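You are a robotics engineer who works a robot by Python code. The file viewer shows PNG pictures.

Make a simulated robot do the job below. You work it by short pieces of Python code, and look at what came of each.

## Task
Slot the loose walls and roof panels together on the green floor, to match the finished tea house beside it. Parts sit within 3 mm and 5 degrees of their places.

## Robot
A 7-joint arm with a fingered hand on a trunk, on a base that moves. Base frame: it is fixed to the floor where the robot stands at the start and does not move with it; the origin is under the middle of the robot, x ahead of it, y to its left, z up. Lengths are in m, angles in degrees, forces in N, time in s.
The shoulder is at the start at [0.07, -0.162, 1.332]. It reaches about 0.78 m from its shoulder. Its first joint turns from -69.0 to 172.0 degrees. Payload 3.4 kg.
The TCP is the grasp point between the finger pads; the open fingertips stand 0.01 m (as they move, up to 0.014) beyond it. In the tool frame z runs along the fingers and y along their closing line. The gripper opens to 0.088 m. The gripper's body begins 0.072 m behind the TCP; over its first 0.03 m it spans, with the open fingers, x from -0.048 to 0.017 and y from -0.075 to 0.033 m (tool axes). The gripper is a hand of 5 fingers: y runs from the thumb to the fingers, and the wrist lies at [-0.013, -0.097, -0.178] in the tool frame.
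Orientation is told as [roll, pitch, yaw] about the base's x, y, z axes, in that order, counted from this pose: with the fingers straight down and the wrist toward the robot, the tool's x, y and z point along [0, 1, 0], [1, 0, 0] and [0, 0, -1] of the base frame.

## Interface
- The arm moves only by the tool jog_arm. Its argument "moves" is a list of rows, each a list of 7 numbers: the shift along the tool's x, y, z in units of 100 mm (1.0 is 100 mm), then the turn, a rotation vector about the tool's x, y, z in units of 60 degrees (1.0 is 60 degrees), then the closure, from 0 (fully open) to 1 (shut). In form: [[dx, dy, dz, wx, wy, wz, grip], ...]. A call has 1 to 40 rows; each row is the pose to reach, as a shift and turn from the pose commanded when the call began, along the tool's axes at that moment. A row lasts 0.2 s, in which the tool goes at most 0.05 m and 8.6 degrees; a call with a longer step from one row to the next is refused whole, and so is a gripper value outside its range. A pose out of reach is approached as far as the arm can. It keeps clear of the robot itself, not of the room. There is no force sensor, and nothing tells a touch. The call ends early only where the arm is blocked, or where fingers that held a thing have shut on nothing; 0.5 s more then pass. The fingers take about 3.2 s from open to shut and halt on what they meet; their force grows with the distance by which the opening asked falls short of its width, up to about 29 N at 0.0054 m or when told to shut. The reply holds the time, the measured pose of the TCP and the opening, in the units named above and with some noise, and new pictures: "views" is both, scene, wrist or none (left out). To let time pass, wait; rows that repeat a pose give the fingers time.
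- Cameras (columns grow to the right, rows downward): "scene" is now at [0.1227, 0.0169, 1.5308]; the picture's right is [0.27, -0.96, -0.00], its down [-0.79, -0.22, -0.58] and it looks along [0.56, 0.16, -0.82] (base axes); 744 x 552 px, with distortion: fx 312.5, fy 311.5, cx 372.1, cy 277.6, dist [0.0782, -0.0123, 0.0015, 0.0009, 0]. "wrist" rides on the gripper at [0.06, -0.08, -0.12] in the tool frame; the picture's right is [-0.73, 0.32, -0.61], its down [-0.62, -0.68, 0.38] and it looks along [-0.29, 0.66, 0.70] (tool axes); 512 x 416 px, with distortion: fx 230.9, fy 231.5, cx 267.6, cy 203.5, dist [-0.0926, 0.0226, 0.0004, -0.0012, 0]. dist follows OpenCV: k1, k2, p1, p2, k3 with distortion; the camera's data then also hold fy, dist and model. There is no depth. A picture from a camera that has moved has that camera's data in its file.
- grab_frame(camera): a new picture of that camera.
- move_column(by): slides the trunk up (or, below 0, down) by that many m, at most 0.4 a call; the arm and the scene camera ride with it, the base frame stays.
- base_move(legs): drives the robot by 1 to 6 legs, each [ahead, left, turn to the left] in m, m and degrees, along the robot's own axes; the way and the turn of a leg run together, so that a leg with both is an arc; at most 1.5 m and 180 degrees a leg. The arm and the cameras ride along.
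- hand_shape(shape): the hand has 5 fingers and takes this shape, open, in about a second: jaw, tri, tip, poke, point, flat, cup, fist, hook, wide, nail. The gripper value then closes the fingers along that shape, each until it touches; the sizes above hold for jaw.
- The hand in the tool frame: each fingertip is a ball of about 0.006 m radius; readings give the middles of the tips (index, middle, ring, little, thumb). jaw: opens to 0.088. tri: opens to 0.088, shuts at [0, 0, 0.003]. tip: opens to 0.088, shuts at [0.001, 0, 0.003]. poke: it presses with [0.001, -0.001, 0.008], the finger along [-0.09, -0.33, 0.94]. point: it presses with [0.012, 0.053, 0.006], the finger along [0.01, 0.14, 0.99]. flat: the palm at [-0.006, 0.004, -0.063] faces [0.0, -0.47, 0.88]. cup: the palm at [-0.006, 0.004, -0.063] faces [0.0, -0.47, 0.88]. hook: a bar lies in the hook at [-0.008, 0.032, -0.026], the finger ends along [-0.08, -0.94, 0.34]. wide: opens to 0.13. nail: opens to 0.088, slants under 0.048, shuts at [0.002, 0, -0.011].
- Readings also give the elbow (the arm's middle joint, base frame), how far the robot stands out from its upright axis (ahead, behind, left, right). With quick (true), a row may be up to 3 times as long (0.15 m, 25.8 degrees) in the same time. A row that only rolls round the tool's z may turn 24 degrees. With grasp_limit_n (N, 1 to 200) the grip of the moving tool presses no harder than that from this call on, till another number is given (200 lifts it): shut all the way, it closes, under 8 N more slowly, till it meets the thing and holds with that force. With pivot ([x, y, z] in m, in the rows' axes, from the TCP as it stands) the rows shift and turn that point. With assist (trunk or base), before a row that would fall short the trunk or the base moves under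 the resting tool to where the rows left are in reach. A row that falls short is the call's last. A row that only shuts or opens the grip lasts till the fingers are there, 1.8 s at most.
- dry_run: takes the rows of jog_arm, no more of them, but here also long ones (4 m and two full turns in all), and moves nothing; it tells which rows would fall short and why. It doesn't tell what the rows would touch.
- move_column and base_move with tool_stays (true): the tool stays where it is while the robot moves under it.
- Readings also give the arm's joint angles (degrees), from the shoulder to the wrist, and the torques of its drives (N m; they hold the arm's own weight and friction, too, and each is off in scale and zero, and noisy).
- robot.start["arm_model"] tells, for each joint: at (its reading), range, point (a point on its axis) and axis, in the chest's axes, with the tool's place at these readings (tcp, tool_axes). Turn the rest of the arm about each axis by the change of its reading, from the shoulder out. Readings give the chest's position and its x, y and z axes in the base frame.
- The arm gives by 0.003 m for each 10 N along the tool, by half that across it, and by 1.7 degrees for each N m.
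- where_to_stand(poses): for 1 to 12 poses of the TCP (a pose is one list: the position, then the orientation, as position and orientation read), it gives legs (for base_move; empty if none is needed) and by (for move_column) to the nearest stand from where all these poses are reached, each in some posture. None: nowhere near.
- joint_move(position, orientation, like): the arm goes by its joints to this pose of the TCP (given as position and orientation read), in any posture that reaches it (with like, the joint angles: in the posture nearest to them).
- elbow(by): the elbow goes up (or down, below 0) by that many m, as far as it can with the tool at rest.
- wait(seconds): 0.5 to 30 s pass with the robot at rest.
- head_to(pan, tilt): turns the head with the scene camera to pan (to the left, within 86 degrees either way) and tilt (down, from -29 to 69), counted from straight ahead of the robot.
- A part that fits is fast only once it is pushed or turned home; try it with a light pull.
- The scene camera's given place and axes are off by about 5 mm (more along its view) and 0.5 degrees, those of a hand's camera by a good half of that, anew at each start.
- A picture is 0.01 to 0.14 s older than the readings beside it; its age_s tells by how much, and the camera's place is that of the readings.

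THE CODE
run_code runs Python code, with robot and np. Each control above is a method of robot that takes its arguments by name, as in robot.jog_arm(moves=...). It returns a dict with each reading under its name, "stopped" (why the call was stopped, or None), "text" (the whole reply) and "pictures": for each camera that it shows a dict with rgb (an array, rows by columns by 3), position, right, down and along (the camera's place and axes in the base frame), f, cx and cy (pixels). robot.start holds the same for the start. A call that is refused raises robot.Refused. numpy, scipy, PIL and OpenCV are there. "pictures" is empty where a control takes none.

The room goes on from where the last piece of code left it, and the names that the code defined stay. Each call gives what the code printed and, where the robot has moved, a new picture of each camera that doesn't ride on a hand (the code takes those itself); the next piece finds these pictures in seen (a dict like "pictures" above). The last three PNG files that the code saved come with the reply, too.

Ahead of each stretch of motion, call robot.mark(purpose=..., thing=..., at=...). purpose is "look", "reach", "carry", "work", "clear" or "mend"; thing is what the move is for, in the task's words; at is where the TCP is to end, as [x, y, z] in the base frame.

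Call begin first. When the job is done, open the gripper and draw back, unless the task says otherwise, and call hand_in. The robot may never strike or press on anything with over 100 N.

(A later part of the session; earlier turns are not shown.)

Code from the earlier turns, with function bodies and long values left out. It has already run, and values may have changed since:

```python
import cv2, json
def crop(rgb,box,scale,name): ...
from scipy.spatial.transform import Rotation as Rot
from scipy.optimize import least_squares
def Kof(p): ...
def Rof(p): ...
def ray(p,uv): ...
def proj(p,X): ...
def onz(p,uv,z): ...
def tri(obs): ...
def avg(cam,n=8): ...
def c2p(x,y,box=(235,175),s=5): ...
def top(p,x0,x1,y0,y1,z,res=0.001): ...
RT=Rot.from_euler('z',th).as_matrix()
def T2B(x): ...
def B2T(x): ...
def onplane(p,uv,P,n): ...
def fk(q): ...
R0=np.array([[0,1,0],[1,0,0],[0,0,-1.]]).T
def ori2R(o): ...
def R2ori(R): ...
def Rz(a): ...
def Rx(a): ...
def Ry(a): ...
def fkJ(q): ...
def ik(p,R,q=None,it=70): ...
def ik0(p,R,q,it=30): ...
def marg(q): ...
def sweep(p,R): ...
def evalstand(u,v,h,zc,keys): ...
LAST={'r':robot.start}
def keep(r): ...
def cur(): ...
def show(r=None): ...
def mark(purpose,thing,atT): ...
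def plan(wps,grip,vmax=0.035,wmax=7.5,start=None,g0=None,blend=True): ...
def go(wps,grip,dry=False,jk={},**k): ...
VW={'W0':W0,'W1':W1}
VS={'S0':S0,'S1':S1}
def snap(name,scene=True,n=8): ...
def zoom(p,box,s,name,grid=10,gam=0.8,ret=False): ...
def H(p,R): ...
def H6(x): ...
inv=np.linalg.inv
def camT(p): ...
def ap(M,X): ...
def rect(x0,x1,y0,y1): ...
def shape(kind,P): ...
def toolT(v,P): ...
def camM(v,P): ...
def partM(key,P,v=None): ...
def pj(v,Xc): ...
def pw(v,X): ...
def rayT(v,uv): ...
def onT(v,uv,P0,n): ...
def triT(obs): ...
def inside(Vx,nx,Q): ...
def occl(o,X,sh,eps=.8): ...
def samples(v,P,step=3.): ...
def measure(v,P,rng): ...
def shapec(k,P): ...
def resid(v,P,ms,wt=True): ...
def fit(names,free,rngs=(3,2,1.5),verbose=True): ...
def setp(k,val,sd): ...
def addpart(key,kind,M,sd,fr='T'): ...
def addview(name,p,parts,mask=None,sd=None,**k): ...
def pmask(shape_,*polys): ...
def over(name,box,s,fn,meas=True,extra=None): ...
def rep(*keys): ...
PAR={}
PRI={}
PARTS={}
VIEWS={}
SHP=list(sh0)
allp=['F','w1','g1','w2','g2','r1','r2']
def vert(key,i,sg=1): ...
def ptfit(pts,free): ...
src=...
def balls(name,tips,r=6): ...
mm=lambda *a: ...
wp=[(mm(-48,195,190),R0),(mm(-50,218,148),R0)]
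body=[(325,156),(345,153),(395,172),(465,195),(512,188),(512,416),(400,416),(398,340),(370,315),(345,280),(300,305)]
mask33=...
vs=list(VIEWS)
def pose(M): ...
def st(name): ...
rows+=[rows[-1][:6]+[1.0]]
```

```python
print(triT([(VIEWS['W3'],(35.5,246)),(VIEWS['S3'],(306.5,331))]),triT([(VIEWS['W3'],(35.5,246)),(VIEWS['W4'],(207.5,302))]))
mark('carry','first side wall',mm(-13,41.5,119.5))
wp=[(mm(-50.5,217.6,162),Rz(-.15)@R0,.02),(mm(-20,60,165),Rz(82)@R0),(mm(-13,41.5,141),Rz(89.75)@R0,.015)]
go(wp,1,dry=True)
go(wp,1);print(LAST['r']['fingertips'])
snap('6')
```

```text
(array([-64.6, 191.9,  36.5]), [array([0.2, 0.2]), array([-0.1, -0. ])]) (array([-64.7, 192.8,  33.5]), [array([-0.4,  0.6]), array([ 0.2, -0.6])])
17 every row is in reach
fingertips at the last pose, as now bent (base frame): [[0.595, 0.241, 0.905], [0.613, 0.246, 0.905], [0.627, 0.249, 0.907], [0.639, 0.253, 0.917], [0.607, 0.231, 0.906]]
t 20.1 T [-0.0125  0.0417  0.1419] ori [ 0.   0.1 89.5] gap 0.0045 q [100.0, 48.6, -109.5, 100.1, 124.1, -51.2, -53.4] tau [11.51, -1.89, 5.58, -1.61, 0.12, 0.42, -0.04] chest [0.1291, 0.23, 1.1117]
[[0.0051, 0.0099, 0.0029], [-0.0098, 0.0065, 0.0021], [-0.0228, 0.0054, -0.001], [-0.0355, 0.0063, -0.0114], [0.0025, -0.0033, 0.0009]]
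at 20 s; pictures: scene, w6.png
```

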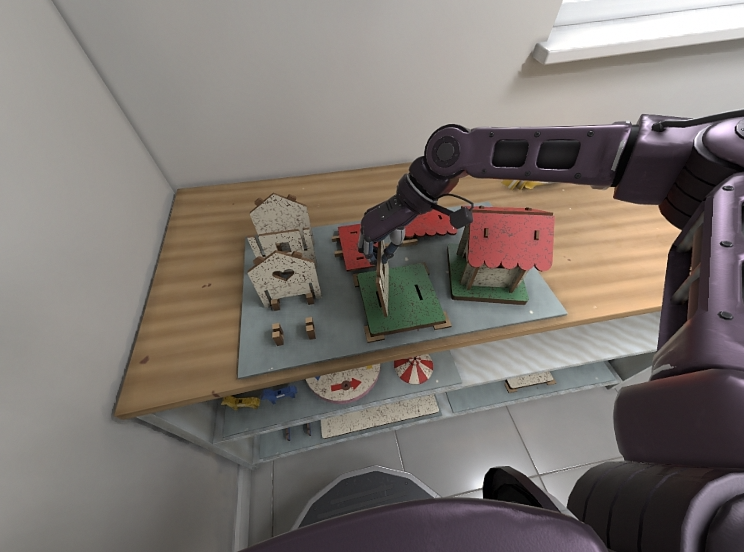

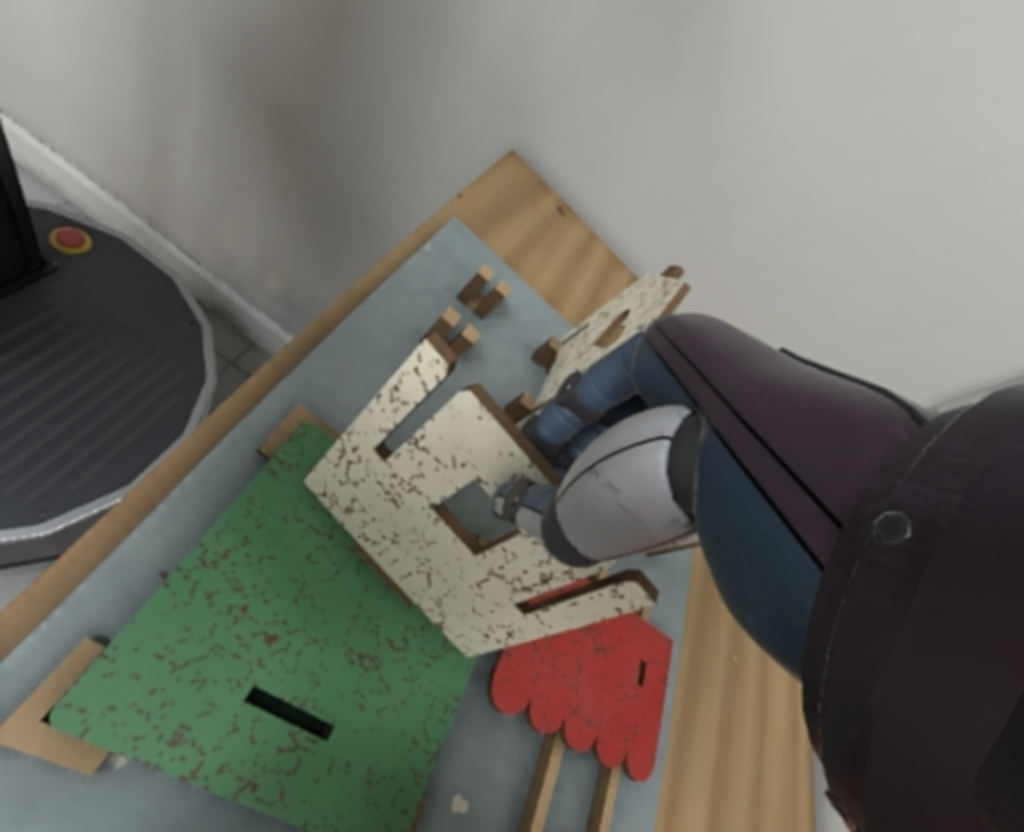

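```python
mask0=pmask((416,512),[(260,210),(283,186),(315,164)]+body[:-1]+[(345,268),(292,284),(275,280),(270,268),(246,258),(244,246),(256,235),(275,240),(277,236)])
Mh=inv(toolT(VIEWS['W4'],PAR)@H([0,-.5,34],np.eye(3)))@partM('w1',PAR)
addpart('h1','wall',H([0,3,0],Rz(14))@Mh,[10,10,10,10,10,10],'tool')
addview('W6',VW['W6'],['F','h1','r1','g1'],mask0)
addview('S6',VS['S6'],['F','h1','g1','w2','g2'],pmask((552,744),[(356,260),(360,215),(430,130),(744,110),(744,190),(475,225),(405,240),(395,262)]))
ptfit([('h1',0,'W6',(151.5,241)),('h1',1,'W6',(234,329)),('h1',15,'W6',(212.5,169.5)),('h1',2,'W6',(327.5,302))],['h1'])
fit(['W6'],['h1','dW6'],rngs=(3,2))
vs=list(VIEWS);allp2=allp+['h1']
for k in('tw','th','tt'):PRI[k][1][0]=1.5
fit(vs,allp2+SHP+['he','hs']+['d'+n for n in vs],rngs=(3,2,1.5,1.2))
rep(*allp2,'he','hs','dW6');print({k:float(round(PAR[k][0],1)) for k in SHP})
print(pose(toolT(VIEWS['W6'],PAR)))
over('W6',(10,120,360,416),4,'a.png',extra=balls('W6',LAST['r']['fingertips']))
over('S6',(330,200,470,350),7,'b.png')
```

```text
[ 8.8 17.7 26.8 35.3]
{'W6': (121, 0.39)}
{'W1': (361, 0.09), 'W2': (690, 0.08), 'W3': (678, 0.09), 'S0': (293, 0.08), 'S1': (386, 0.08), 'S3': (424, 0.08), 'W4': (389, 0.17), 'S4': (221, 0.08), 'W6': (199, 0.15), 'S6': (250, 0.08)}
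F [-13.89   2.54   9.46] rot [-0.02 -0.   -0.24] sd [0.4  0.37 2.33 0.05 0.05 0.12]
w1 [-53.33 217.29  11.59] rot [ 0.07 -0.08 -0.16] sd [0.48 0.46 2.37 0.13 0.11 0.13]
g1 [ 26.49 217.27   3.44] rot [ 0.12 -0.02 -0.12] sd [0.52 0.46 2.48 0.12 0.15 0.13]
w2 [106.66 217.11  11.41] rot [ 0.12 -0.25 -0.26] sd [0.7  0.56 2.41 0.19 0.28 0.22]
g2 [186.78 216.98   3.68] rot [ 0.18 -0.29  0.23] sd [0.7  0.63 2.51 0.2  0.23 0.26]
r1 [144.31  97.98  16.31] rot [ 0.02 -0.   -0.19] sd [0.5  0.47 2.44 0.09 0.09 0.14]
r2 [ 238.71 -122.02   11.86] rot [6.48 0.71 5.51] sd [0.79 0.65 2.53 0.3  0.3  0.26]
h1 [-26.22   9.67  93.15] rot [-11.71 -17.99  83.73] sd [1.96 7.46 5.02 5.21 3.47 1.36]
he [ 0.27  0.21 -0.82  0.   -0.06  0.15] sd [1.43 0.98 1.64 0.09 0.08 0.09]
hs [-0.57  7.01 -4.78 -0.13 -0.22 -0.01] sd [1.03 1.68 2.   0.1  0.1  0.1 ]
dW6 [-0.04 -0.06  0.47  0.04  0.03 -0.  ] sd [0.39 0.4  0.29 0.09 0.08 0.06]
{'FL': 150.3, 'FW': 149.5, 'Ft': 14.6, 'sl': 40.2, 'ss': 83.4, 'sw': 6.5, 'Ww': 115.9, 'Hw': 115.1, 'ws': 83.7, 'wsw': 6.3, 'wsd': 57.3, 'tw': 40.0, 'th': 9.8, 'tt': 4.8, 'ch': 2.0, 'wiw': 25.6, 'wi0': 60.1, 'wi1': 89.4, 't': 5.8, 'Gw': 115.9, 'gsw': 6.3, 'gsd': 56.9, 'Ge': 113.7, 'Ga': 154.5, 'gs': 36.0, 'gtw': 15.9, 'gth': 10.3, 'gtt': 5.2, 'Rl': 139.6, 'Rw': 97.0, 'rs': 35.3, 'rhw': 7.0, 'rhl': 16.3, 'Rt': 5.5, 'gm': 12.6}
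[-12.93  43.07 142.3    0.02   0.17  89.6 ]
at 20 s; pictures: a.png, b.png
```

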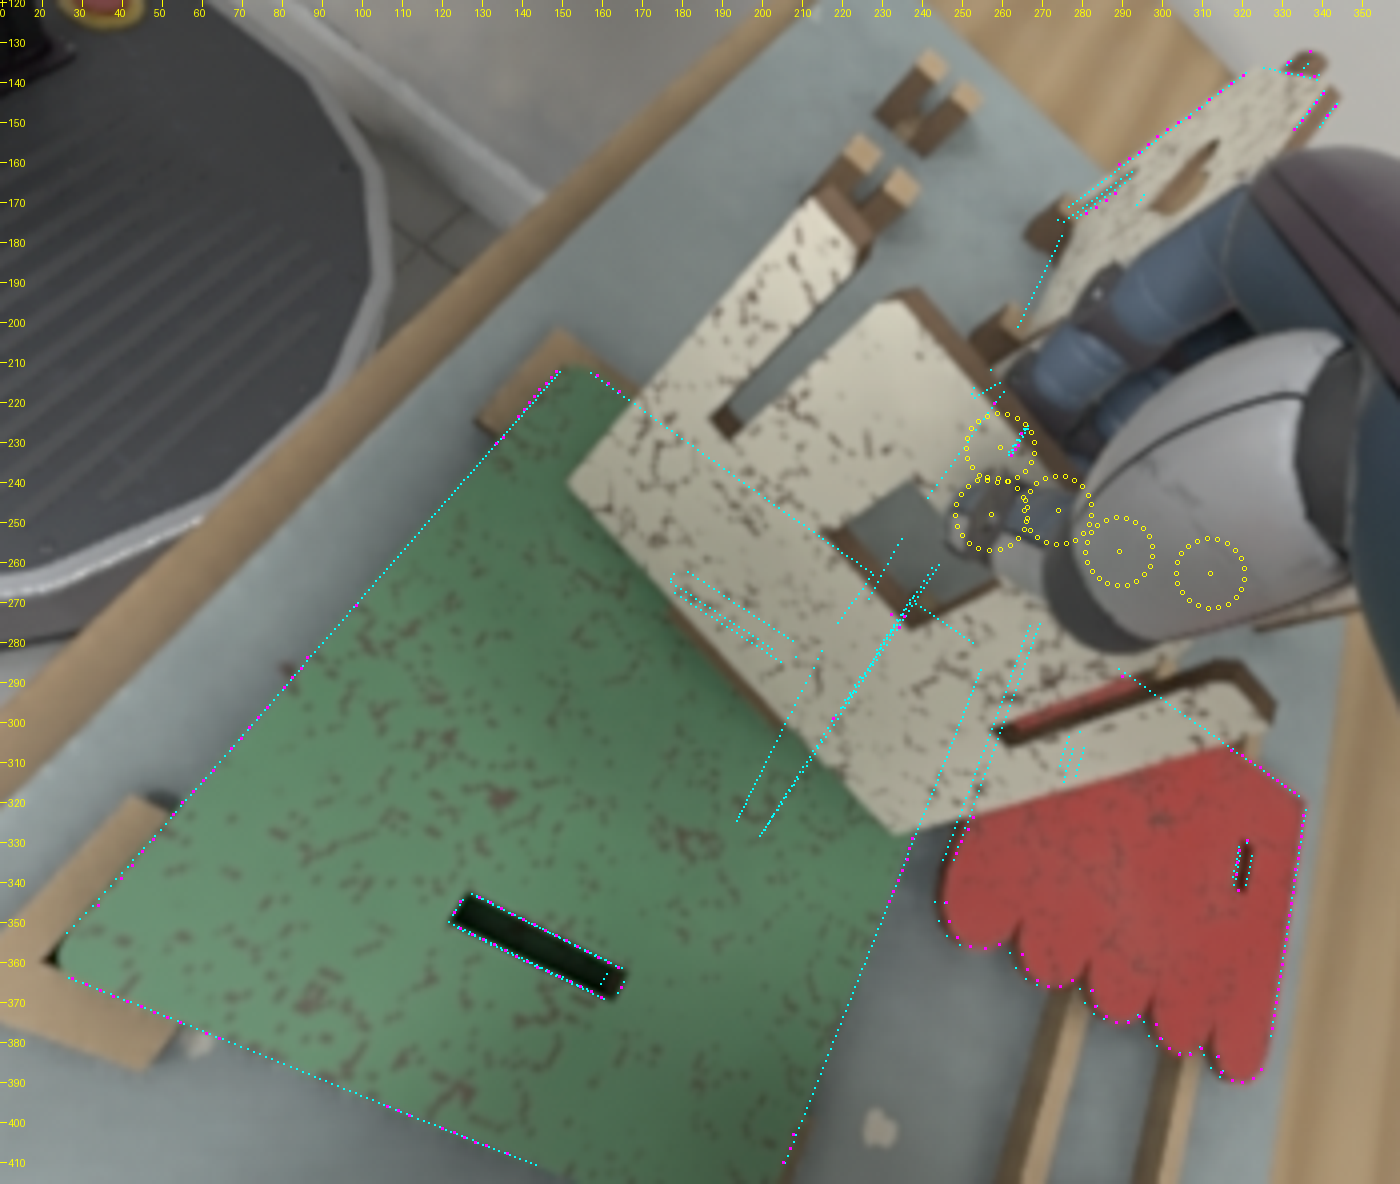

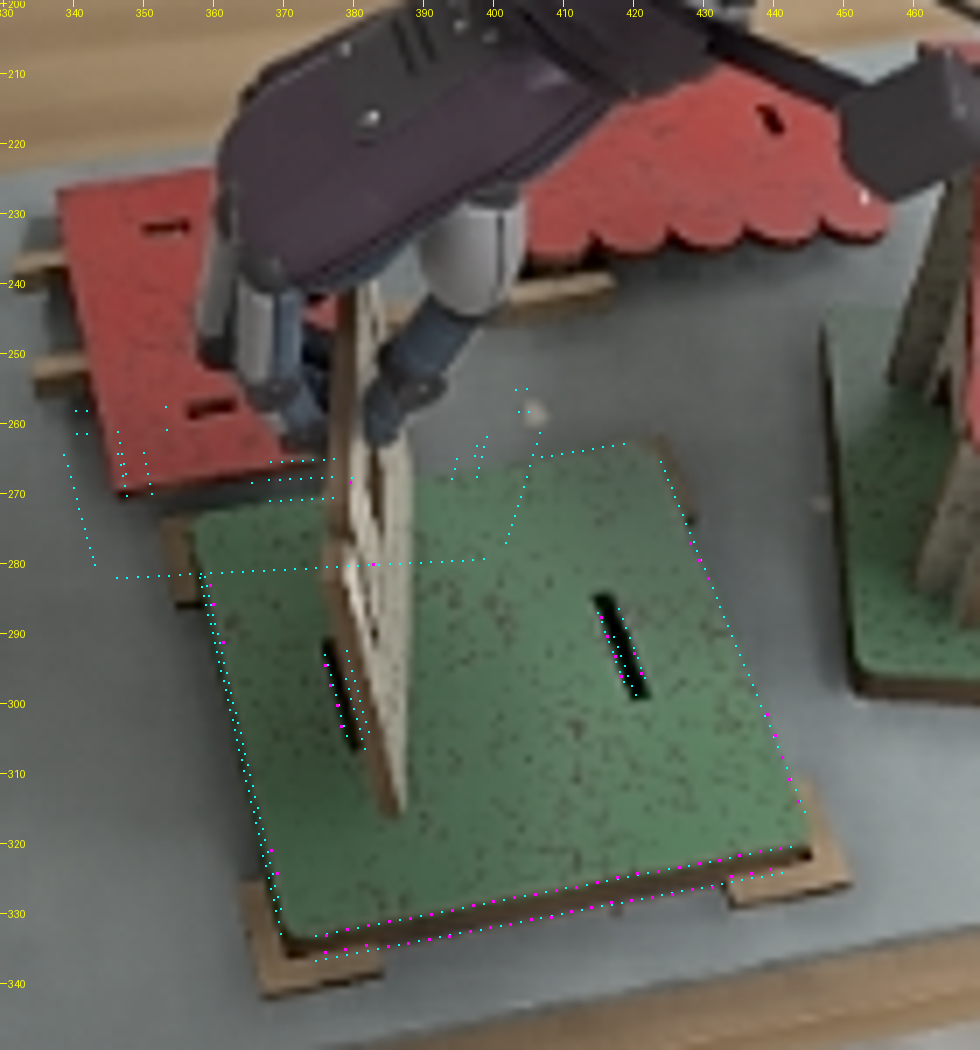

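```python
def vert(key,i,sg=1,v=None):
    Vx,nx,fl,t=shape(PARTS[key][0],PAR);return ap(partM(key,PAR,v),np.r_[Vx[i],sg*t/2])
def ptfit(pts,free,sg=1):
    idx=[(k,i) for k in free for i in range(len(PAR[k])) if PRI[k][1][i]>0]
    def f(x):
        for (k,i),a in zip(idx,x):PAR[k][i]=a
        return np.r_[np.concatenate([(pw(VIEWS[n],vert(k,i,sg,VIEWS[n]))[0]-uv)/.6 for k,i,n,uv in pts]),[(PAR[k][i]-PRI[k][0][i])/PRI[k][1][i] for k,i in idx]]
    r=least_squares(f,[PAR[k][i] for k,i in idx]);print(np.abs(f(r.x)[:2*len(pts)]*.6).reshape(-1,2).max(1).round(1))
src=src.replace("k1,k2,p1,p2,_=v['dist'];","k1,k2,p1,p2,_=v['dist'];ki=PAR['k'+v['cam']];k1=k1+ki[4]/100;x=x;")
src=src.replace("return np.c_[v['f']*(x*f+2*p1*x*y+p2*(r+2*x*x))+v['cx'],v['fy']*(y*f+p1*(r+2*y*y)+2*p2*x*y)+v['cy']]","return np.c_[v['f']*(1+ki[0]/100)*(x*f+2*p1*x*y+p2*(r+2*x*x))+v['cx']+ki[2],v['fy']*(1+(ki[0]+ki[1])/100)*(y*f+p1*(r+2*y*y)+2*p2*x*y)+v['cy']+ki[3]]")
src=src.replace("k in('he','hs',","k in('he','hs','kw','ks',").replace("out.append(np.sum((pj(v,ap(Ci@partM(s['key'],P,v),X))-s['m'])*s['n'],1)*","out.append((np.sum((pj(v,ap(Ci@partM(s['key'],P,v),X))-s['m'])*s['n'],1)+P['k'+v['cam']][5]*np.where(s['far']|('tab' in s['k']),-1,1))*")
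exec(src)
setp('kw',np.zeros(6),[.4,.1,1,1,.5,.2]);setp('ks',np.zeros(6),[.4,.1,1,1,.5,.2])
CAL=['he','hs','kw','ks']
PAR['h1'][:]=0
ptfit([('h1',0,'W6',(151.5,241)),('h1',1,'W6',(234,329)),('h1',15,'W6',(212.5,169.5)),('h1',2,'W6',(327.5,302))],['h1'])
fit(['W6'],['h1','dW6'],rngs=(3,2))
fit(vs,allp2+SHP+CAL+['d'+n for n in vs],rngs=(3,2,1.5,1.2))
rep(*allp2,*CAL,'dW6');print({k:float(round(PAR[k][0],1)) for k in SHP})
print(pose(toolT(VIEWS['W6'],PAR)))
over('W6',(10,120,360,416),4,'a.png',extra=balls('W6',LAST['r']['fingertips']))
over('S6',(330,200,470,350),7,'b.png')
```

```text
[0.2 0.3 0.1 0.2]
{'W6': (459, 0.13)}
{'W1': (364, 0.11), 'W2': (707, 0.12), 'W3': (699, 0.12), 'S0': (297, 0.09), 'S1': (394, 0.08), 'S3': (419, 0.09), 'W4': (410, 0.13), 'S4': (221, 0.08), 'W6': (458, 0.12), 'S6': (310, 0.09)}
F [-13.99   2.52  10.1 ] rot [-0.01 -0.01 -0.26] sd [0.4  0.37 2.34 0.05 0.05 0.12]
w1 [-53.34 217.29  12.13] rot [ 0.01 -0.05 -0.18] sd [0.48 0.47 2.35 0.14 0.11 0.13]
g1 [ 26.42 217.15   5.08] rot [ 0.06 -0.02 -0.17] sd [0.52 0.47 2.46 0.12 0.15 0.13]
w2 [106.57 216.91  11.79] rot [ 0.04 -0.21 -0.35] sd [0.65 0.57 2.39 0.19 0.24 0.22]
g2 [186.52 216.66   5.08] rot [ 0.11 -0.2   0.1 ] sd [0.73 0.66 2.51 0.19 0.22 0.27]
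r1 [144.14  97.76  16.88] rot [ 0.02  0.01 -0.24] sd [0.53 0.48 2.46 0.09 0.09 0.14]
r2 [ 238.57 -122.37   12.24] rot [6.46 0.75 5.38] sd [0.84 0.68 2.55 0.31 0.32 0.26]
h1 [  0.47 -13.25 102.31] rot [ 8.76 -0.16  1.11] sd [0.38 0.37 2.33 0.15 0.12 0.15]
he [ 0.07 -0.34 -0.94 -0.02 -0.14  0.14] sd [1.45 1.   1.69 0.12 0.12 0.09]
hs [-1.83  6.55 -5.55 -0.07 -0.14 -0.01] sd [1.17 1.71 2.48 0.14 0.12 0.1 ]
kw [ 0.01 -0.01 -0.67 -0.25  0.02  0.04] sd [0.21 0.08 0.55 0.45 0.09 0.04]
ks [ 0.12 -0.   -0.18 -0.42  0.1  -0.03] sd [0.27 0.08 0.52 0.67 0.35 0.03]
dW6 [-0.03 -0.11  0.53  0.04  0.02  0.  ] sd [0.39 0.4  0.29 0.09 0.08 0.06]
{'FL': 150.2, 'FW': 149.4, 'Ft': 14.4, 'sl': 40.2, 'ss': 83.4, 'sw': 6.6, 'Ww': 115.9, 'Hw': 115.0, 'ws': 83.7, 'wsw': 6.4, 'wsd': 57.4, 'tw': 40.0, 'th': 9.4, 'tt': 4.4, 'ch': 2.0, 'wiw': 25.8, 'wi0': 60.2, 'wi1': 89.4, 't': 5.9, 'Gw': 115.8, 'gsw': 6.3, 'gsd': 56.0, 'Ge': 112.6, 'Ga': 153.3, 'gs': 36.0, 'gtw': 16.0, 'gth': 10.4, 'gtt': 5.2, 'Rl': 139.5, 'Rw': 96.9, 'rs': 35.3, 'rhw': 7.2, 'rhl': 16.4, 'Rt': 5.5, 'gm': 23.5}
[-12.94  43.02 142.24   0.01   0.17  89.6 ]
at 20 s; pictures: a.png, b.png
```

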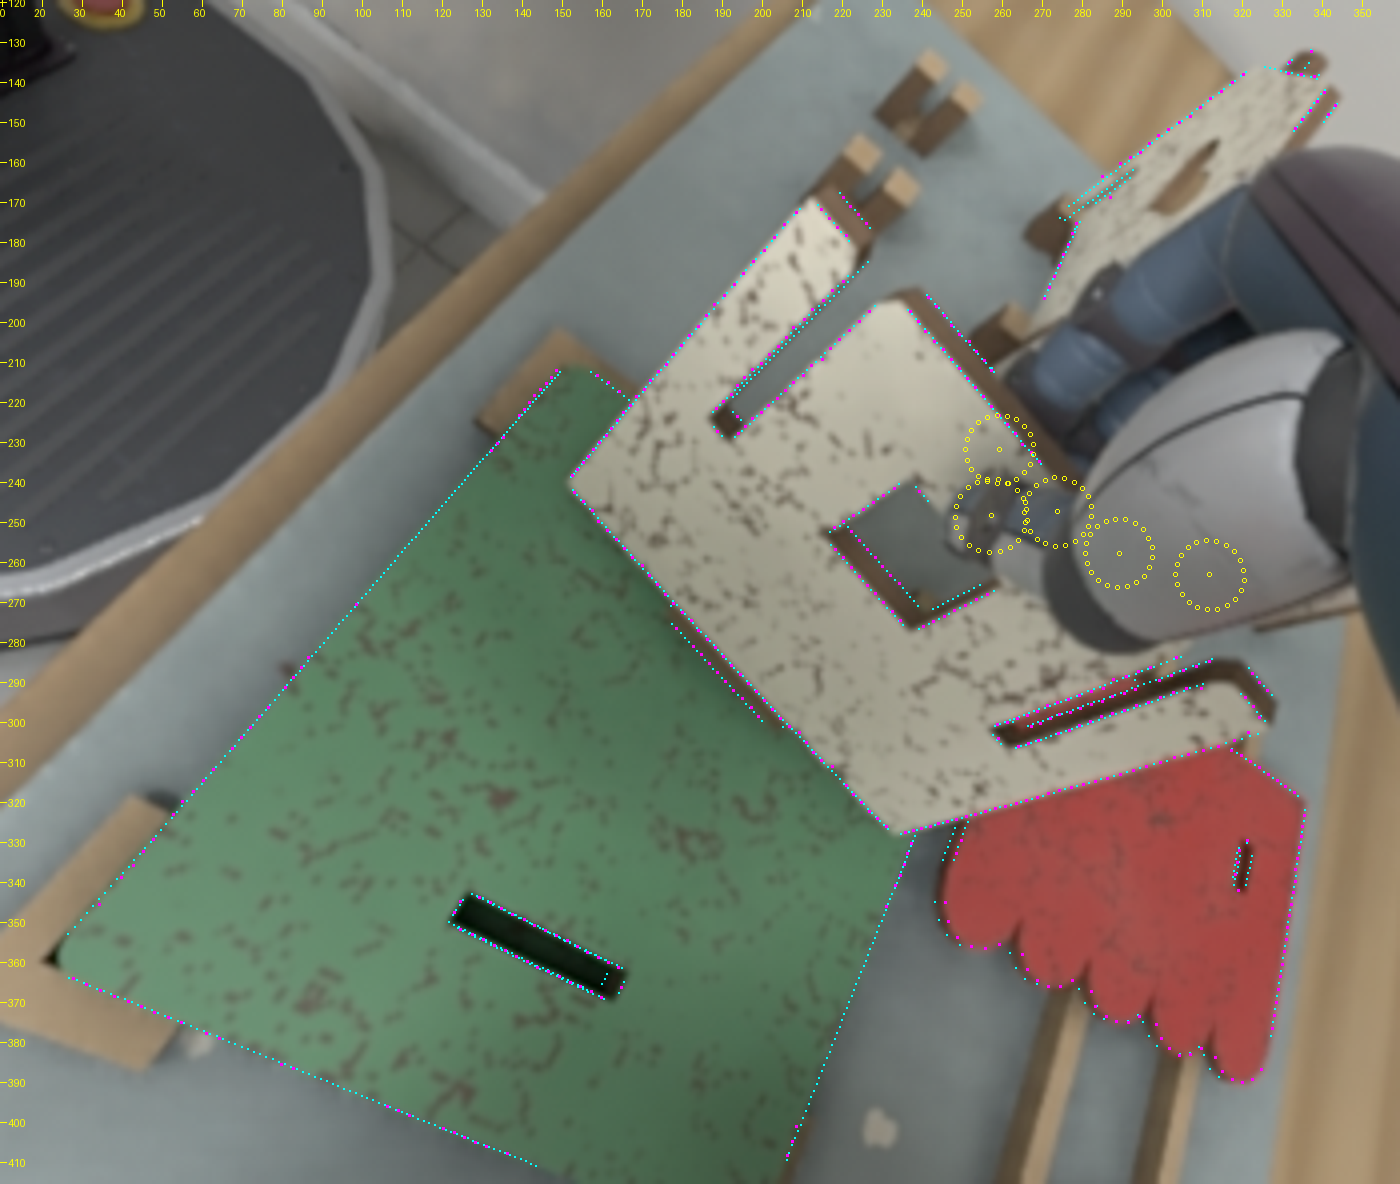

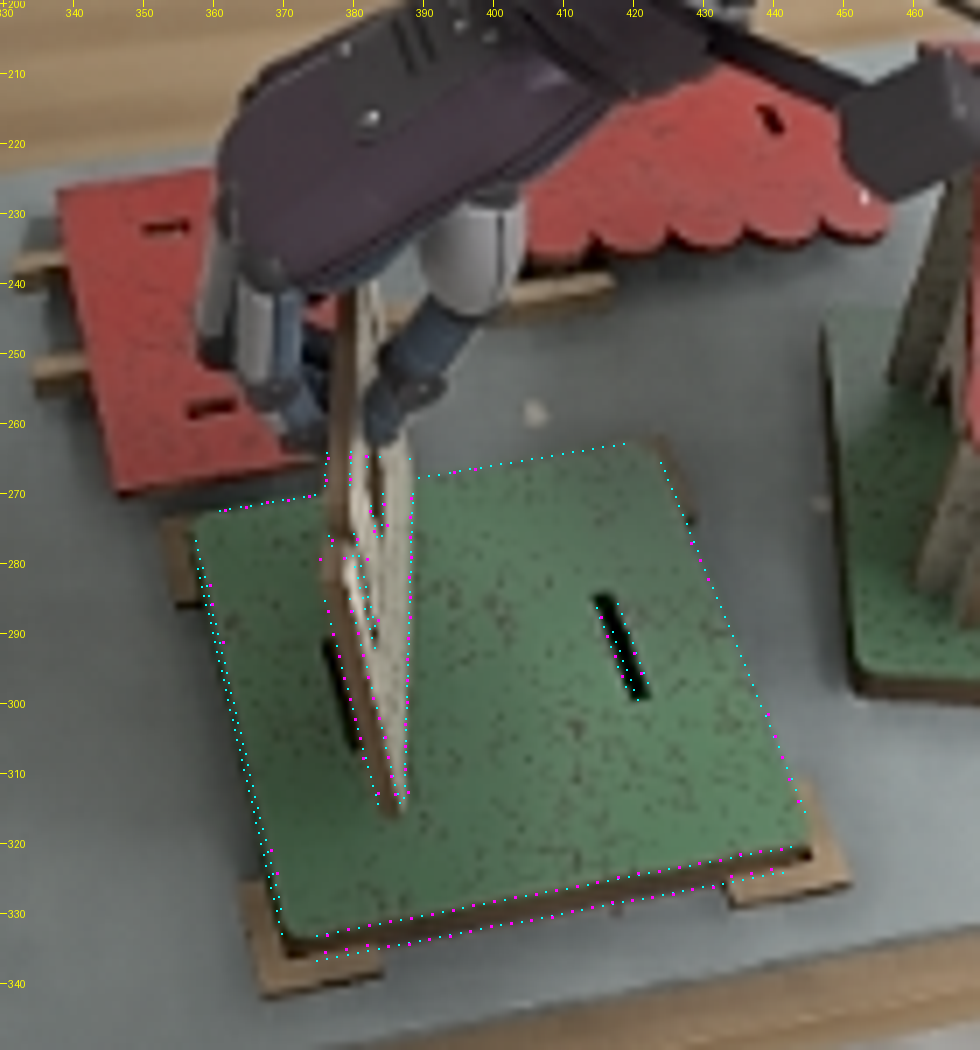

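```python
g=lambda k:PAR[k][0]
RS=np.array([[1,0,0],[0,0,1],[0,-1,0.]]).T
def wallgoal(side,dz=0): return partM('F',PAR)@H([0,side*g('ss')/2,g('Ft')/2+dz],RS)
def W(M,*v): return (M[:3,3]/1000,M[:3,:3],*v)
Tg=wallgoal(1,14)@inv(partM('h1',PAR));print(pose(Tg))
mark('carry','first side wall',Tg[:3,3]/1000)
go([W(Tg)],1,start=st('W6'),wmax=6);print(LAST['r']['fingertips'])
snap('7')
def err(key,name,goal):
    M=partM(key,PAR,VIEWS[name]);return np.r_[M[:3,3]-goal[:3,3],Rot.from_matrix(M[:3,:3]@goal[:3,:3].T).as_rotvec(degrees=True)].round(2)
def armmask(name):
    v=VIEWS['S'+name];M=toolT(v,PAR);m=np.ones(v['rgb'].shape[:2],np.uint8);C=camM(v,PAR);rd=VIEWS['W'+name]['rd']
    segs=[(ap(M,np.array(t)*1000),ap(M,[t[0]*1000,(35 if i<4 else -30)+t[1]*400,-40]),7,12) for i,t in enumerate(rd['fingertips'])]
    segs+=[(ap(M,[-14,15,-55]),ap(M,[-13,-97,-178]),32,38),(ap(M,[0,-30,-40]),ap(M,[0,-30,-90]),16,20),(ap(M,[60,-80,-120]),ap(M,[-13,-64,-134]),22,18),(ap(M,[-13,-97,-178]),B2T(rd['elbow'])*1000,42,60)]
    shp=B2T(np.array(rd['chest position'])+np.array([.07,-.162,0])@np.array(rd['chest axes']))*1000
    segs.append((B2T(rd['elbow'])*1000,shp,60,60))
    for a,b,r0,r1 in segs:
        for s in np.linspace(0,1,25):
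            X=ap(inv(C),a+(b-a)*s)
            if X[2]>60 and np.linalg.norm(X[:2])<2*X[2]: cv2.circle(m,tuple(int(x) for x in pj(v,X[None])[0]),int(v['f']*(r0+(r1-r0)*s)/X[2]+2),0,-1)
    return m>0
def track(name,new,old,wparts,sparts,mask,free=(),rngs=(4,3,2,1.5,1.2),sd=[3,3,3,3,3,3]):
    if new: addpart(new,PARTS[old][0],partM(old,PAR),sd,PARTS[old][2])
    n=[new] if new else []
    addview('W'+name,VW['W'+name],wparts+n,mask,sd=[.6]*3+[.12]*3);v=addview('S'+name,VS['S'+name],sparts+n);v['mask']=armmask(name)
    fit(['W'+name,'S'+name],n+['dW'+name,'dS'+name]+list(free),rngs=rngs)
    rep(*n,*free,'dW'+name);print('tool',pose(toolT(VIEWS['W'+name],PAR)))
track('7','h2','h1',['F','r1','g1'],['F','g1','w2','g2'],mask0)
print('err',err('h2','W7',wallgoal(1)))
over('W7',(10,120,360,416),4,'a.png');over('S7',(330,200,470,350),7,'b.png')
```

```text
[-12.4   42.09 134.4    0.2   -8.73 104.73]
t 21.3 T [-0.0102  0.0408  0.1334] ori [ -0.2  -9.2 104.8] gap 0.0045 q [90.6, 47.0, -101.4, 88.8, 136.7, -63.2, -79.4] tau [12.06, -0.91, 5.8, -1.3, 0.52, 0.17, -0.01] chest [0.129, 0.2303, 1.1137]
[[0.0051, 0.0099, 0.0029], [-0.0098, 0.0065, 0.0021], [-0.0228, 0.0054, -0.001], [-0.0355, 0.0063, -0.0114], [0.0025, -0.0033, 0.0009]]
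{'W7': (454, 0.13), 'S7': (298, 0.09)}
h2 [  0.33 -13.04 102.45] rot [-0.13 -0.   -0.4 ] sd [0.1  0.08 0.14 0.06 0.08 0.09]
dW7 [-0.51 -0.92  0.43  0.14  0.    0.1 ] sd [0.16 0.19 0.22 0.1  0.06 0.04]
tool [-11.53  42.19 134.    -0.29  -9.11 104.82]
err [ 1.61  1.23 13.51  0.63 -0.4   0.41]
at 21 s; pictures: scene, w7.png, a.png, b.png
```

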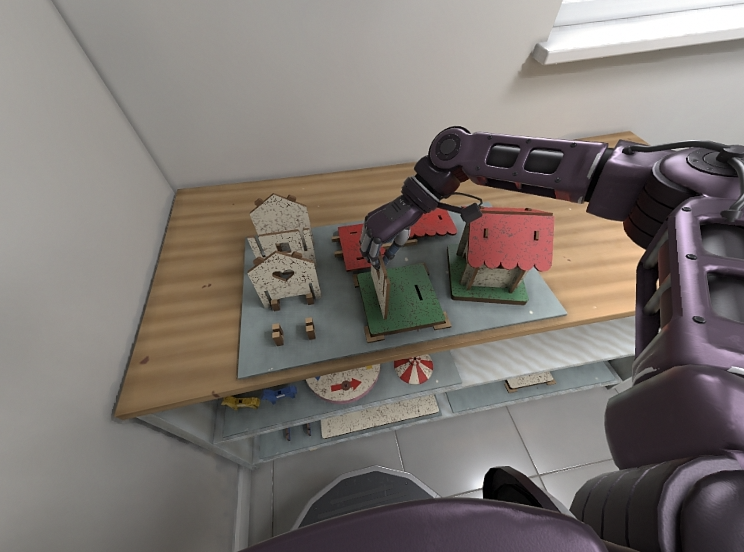

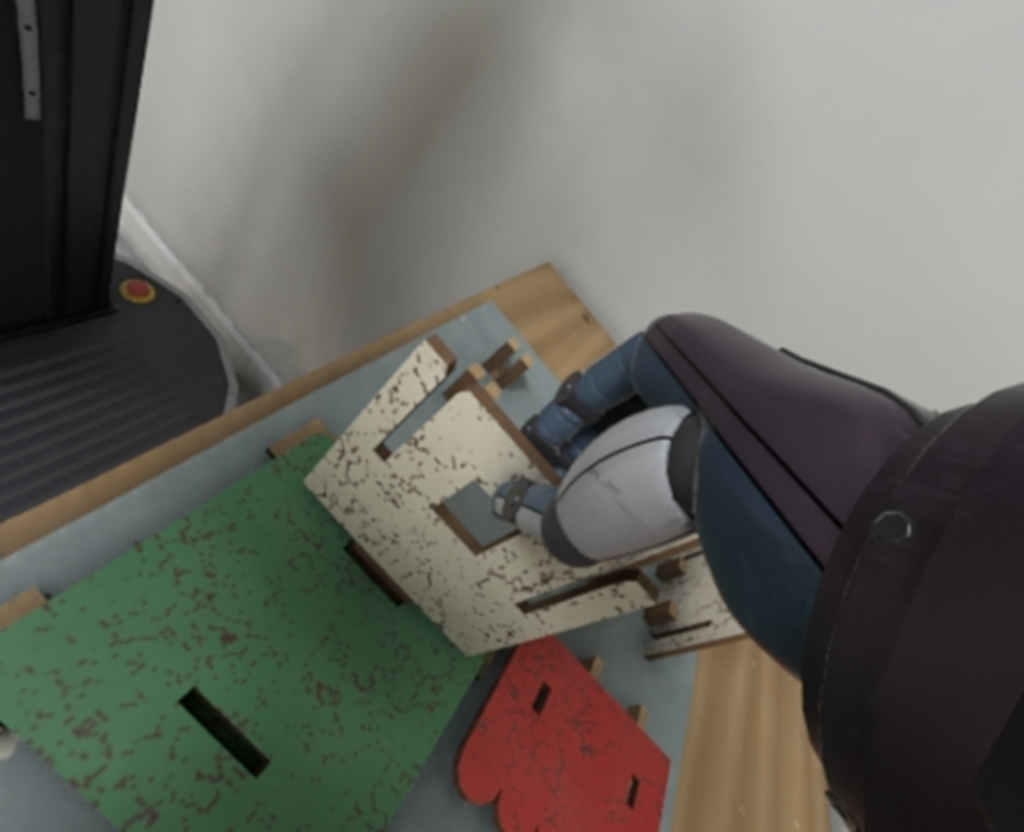

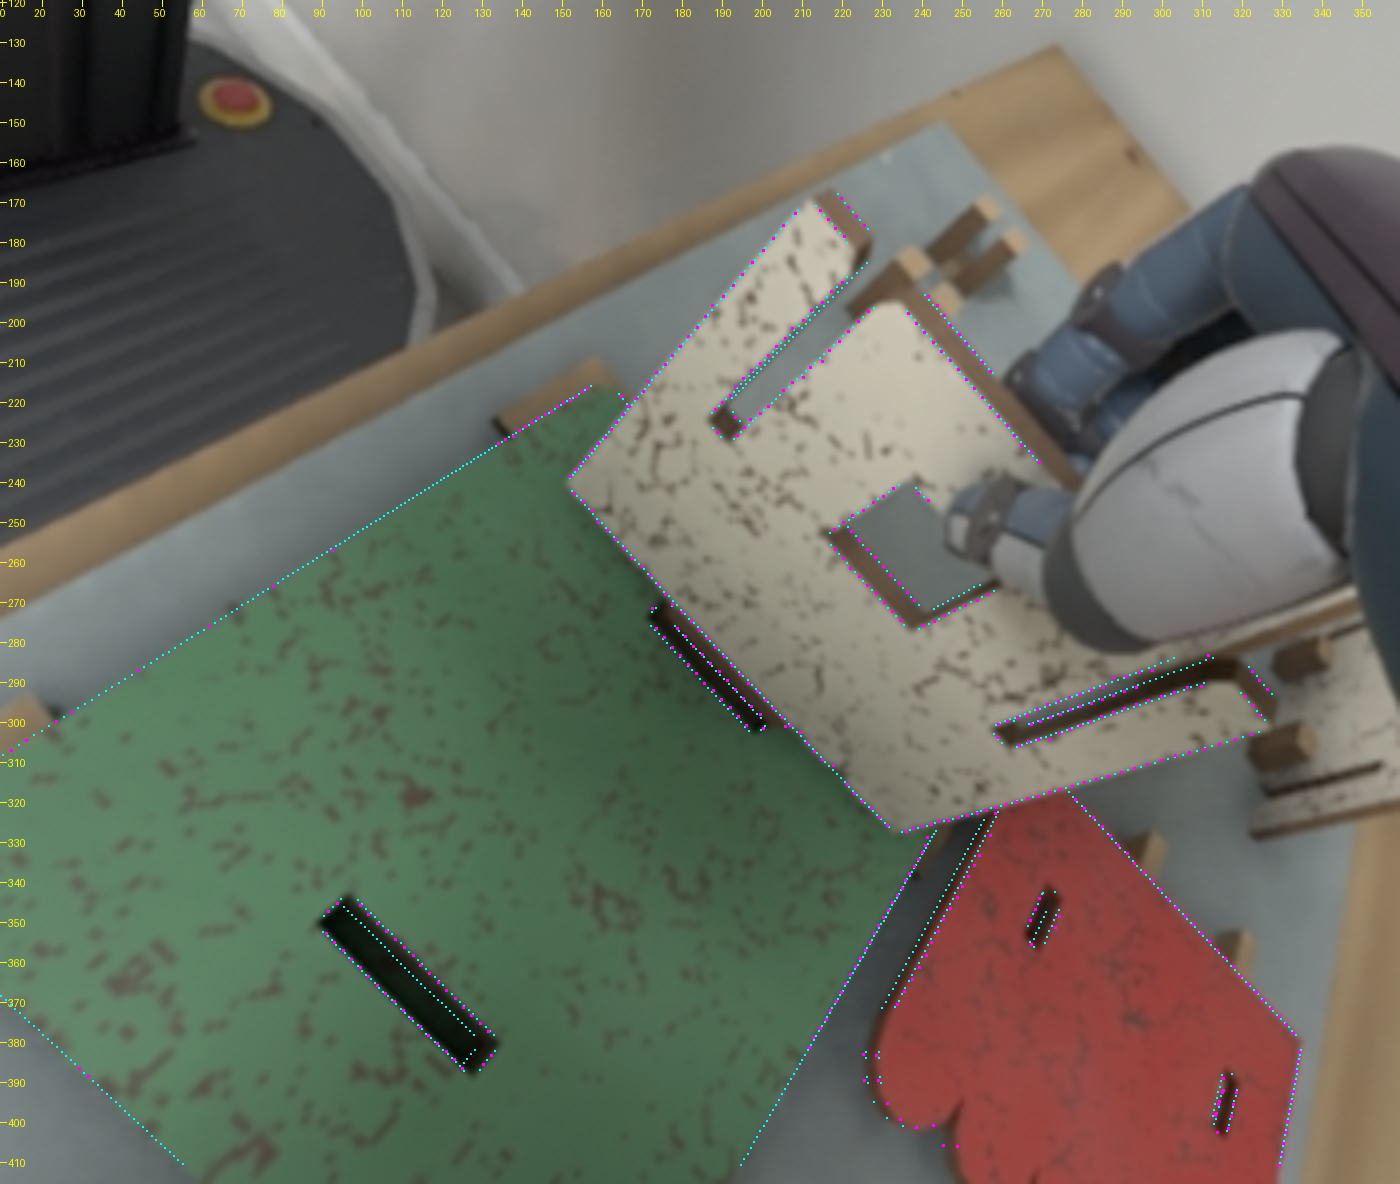

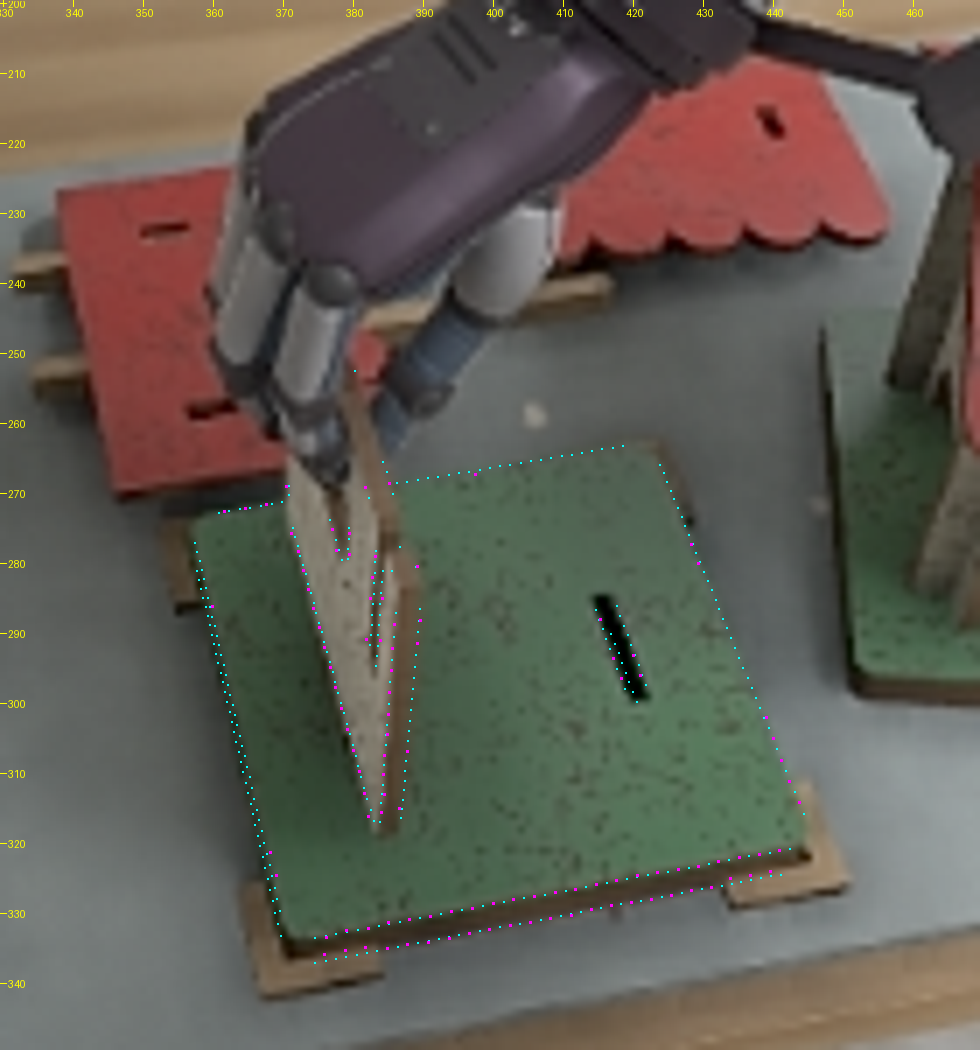

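```python
Tg=wallgoal(1,10)@inv(partM('h2',PAR));print(pose(Tg))
go([W(Tg)],1,start=st('W7'),vmax=.003)
snap('8')
track('8','h3','h2',['F','r1','g1'],['F','g1','w2','g2'],mask0)
print('err',err('h3','W8',wallgoal(1)))
over('W8',(130,220,260,340),8,'a.png');zoom(VIEWS['W8'],(130,220,260,340),8,'b.png',gam=.5)
```

```text
[-12.44  42.09 130.52   0.26  -8.6  104.32]
t 22.3 T [-0.013   0.0401  0.1296] ori [  0.3  -8.5 104.4] gap 0.0047 q [90.6, 46.8, -101.9, 89.2, 135.9, -62.7, -78.2] tau [12.09, 0.04, 5.71, -0.88, 0.35, 0.22, 0.01] chest [0.1289, 0.2305, 1.1137]
{'W8': (452, 0.13), 'S8': (302, 0.09)}
h3 [  0.42 -11.45 102.84] rot [-1.11  0.66 -2.28] sd [0.11 0.08 0.14 0.06 0.08 0.09]
dW8 [-1.44  0.26 -0.81  0.06 -0.14 -0.05] sd [0.16 0.18 0.22 0.1  0.06 0.04]
tool [-12.94  42.33 130.11   0.25  -8.44 104.35]
err [-0.91  1.53  9.43  0.85  0.53  2.37]
at 22 s; pictures: scene, w8.png, a.png, b.png
```

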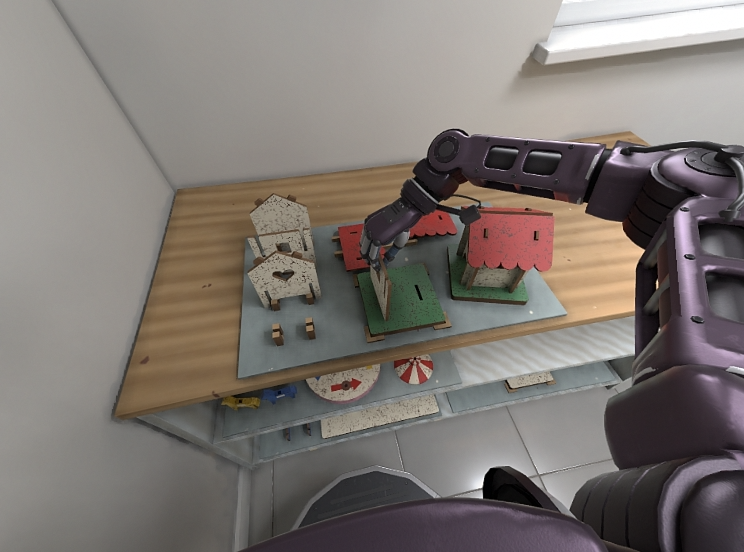

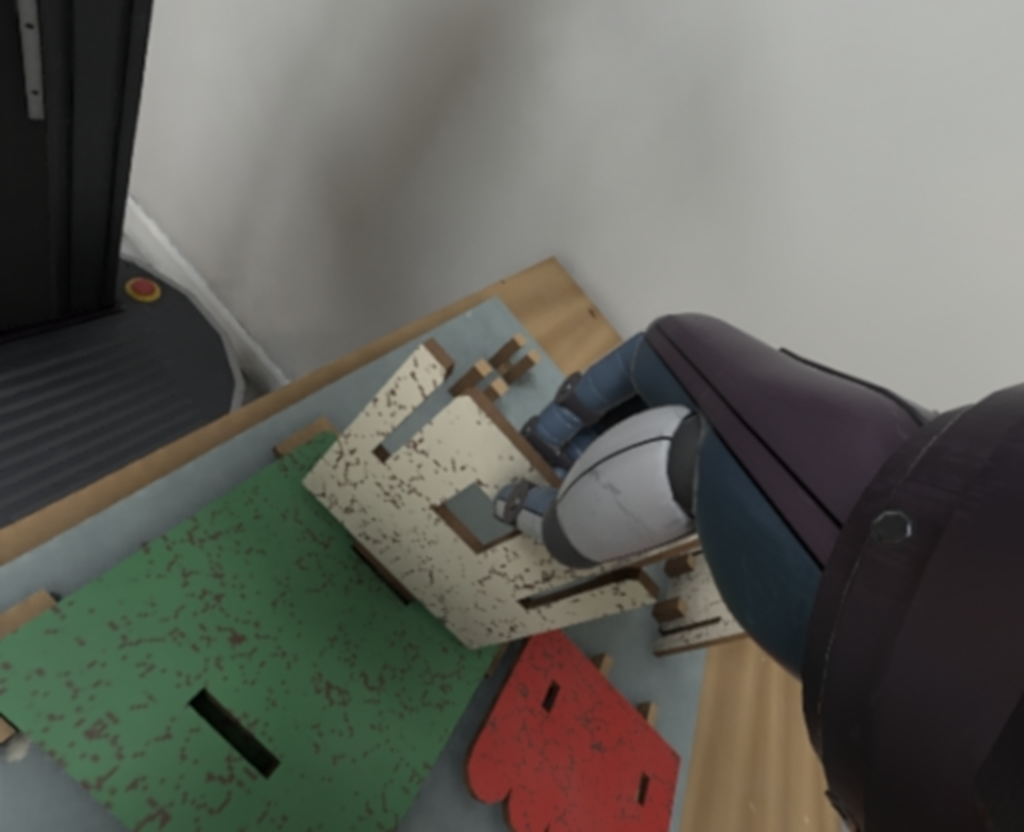

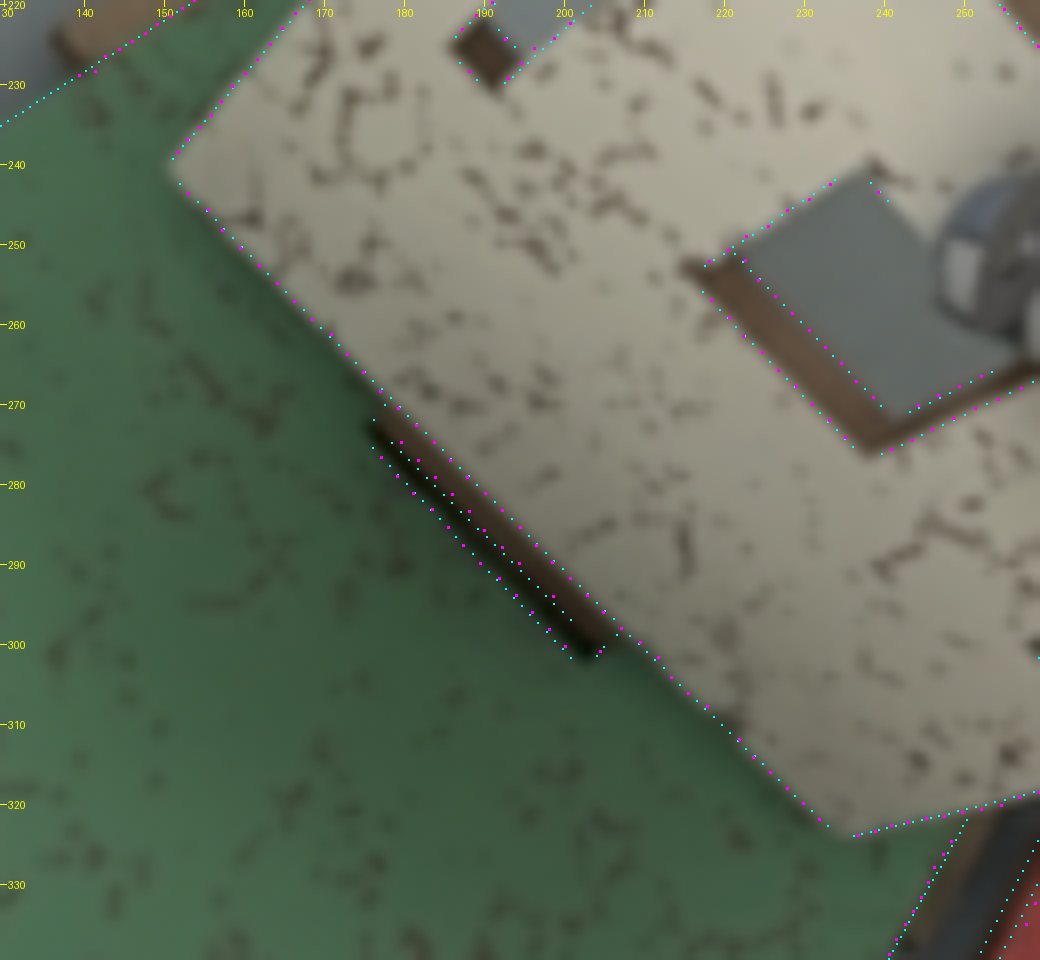

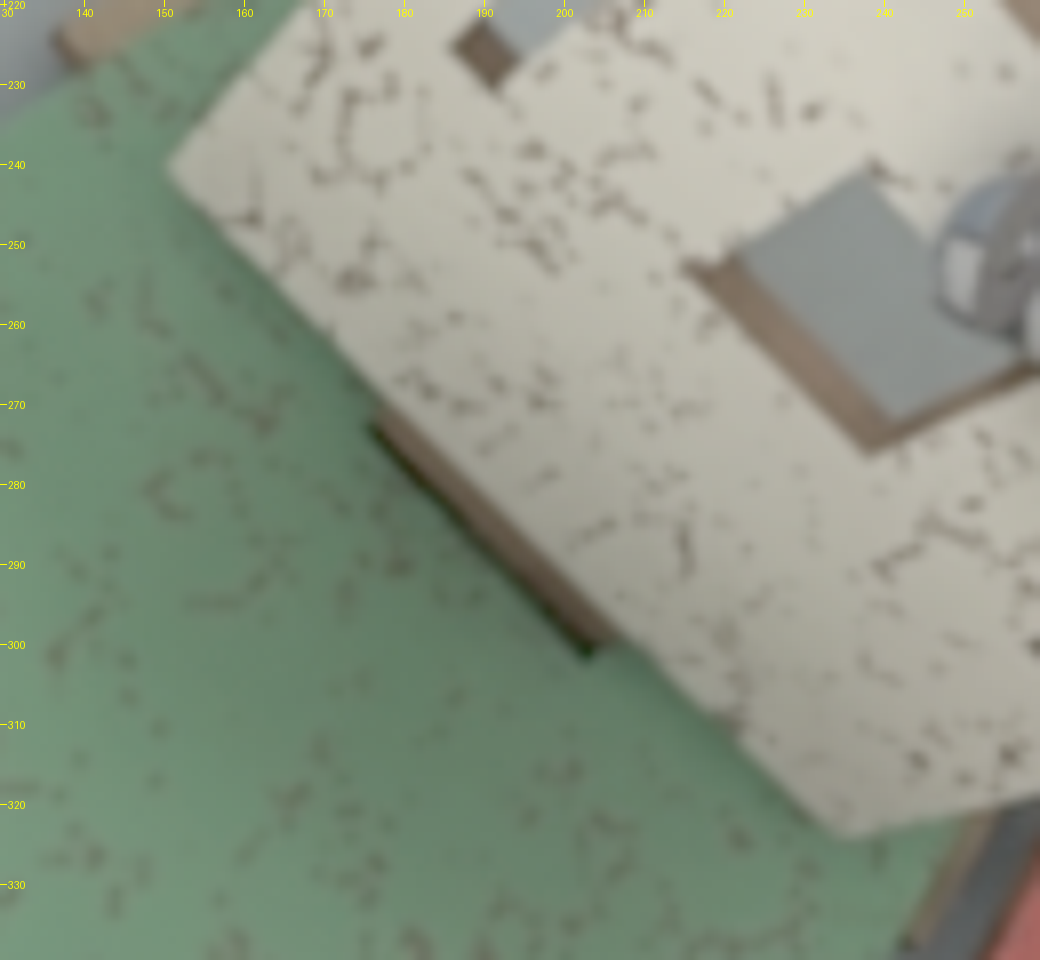

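```python
print(LAST['r']['fingertips'])
Tg=wallgoal(1,12)@inv(partM('h2',PAR));print(pose(Tg))
go([W(Tg)],1,start=st('W8'),vmax=.003);print(LAST['r']['fingertips'])
snap('9')
track('9','h4','h3',['F','r1','g1'],['F','g1','w2','g2'],mask0)
print('err',err('h4','W9',wallgoal(1)))
over('W9',(130,220,260,340),8,'a.png');zoom(VIEWS['W9'],(130,220,260,340),8,'b.png',gam=.5)
```

```text
[[0.0048, 0.0093, 0.0032], [-0.0098, 0.0065, 0.0021], [-0.0228, 0.0054, -0.001], [-0.0355, 0.0063, -0.0114], [0.0008, -0.0042, 0.0008]]
[-12.44  42.09 132.52   0.26  -8.6  104.32]
t 22.8 T [-0.0121  0.0386  0.1322] ori [  0.4  -8.5 104.3] gap 0.0047 q [90.7, 46.9, -101.7, 89.0, 136.0, -63.1, -78.2] tau [12.75, -0.09, 5.54, -0.91, 0.39, 0.17, 0.05] chest [0.1289, 0.2304, 1.1137]
[[0.0048, 0.0093, 0.0032], [-0.0098, 0.0065, 0.0021], [-0.024, 0.0047, -0.0013], [-0.0355, 0.0063, -0.0114], [0.0008, -0.0042, 0.0008]]
{'W9': (456, 0.13), 'S9': (307, 0.09)}
h4 [  0.03 -11.4  102.73] rot [-0.12 -0.24  0.15] sd [0.11 0.08 0.14 0.06 0.08 0.09]
dW9 [-1.11  0.02  0.52  0.03 -0.04 -0.05] sd [0.16 0.18 0.21 0.09 0.06 0.04]
tool [-12.08  41.44 132.4    0.3   -8.34 104.34]
err [ 0.28  0.59 11.83  0.91  0.38  2.18]
at 23 s; pictures: scene, w9.png, a.png, b.png
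```

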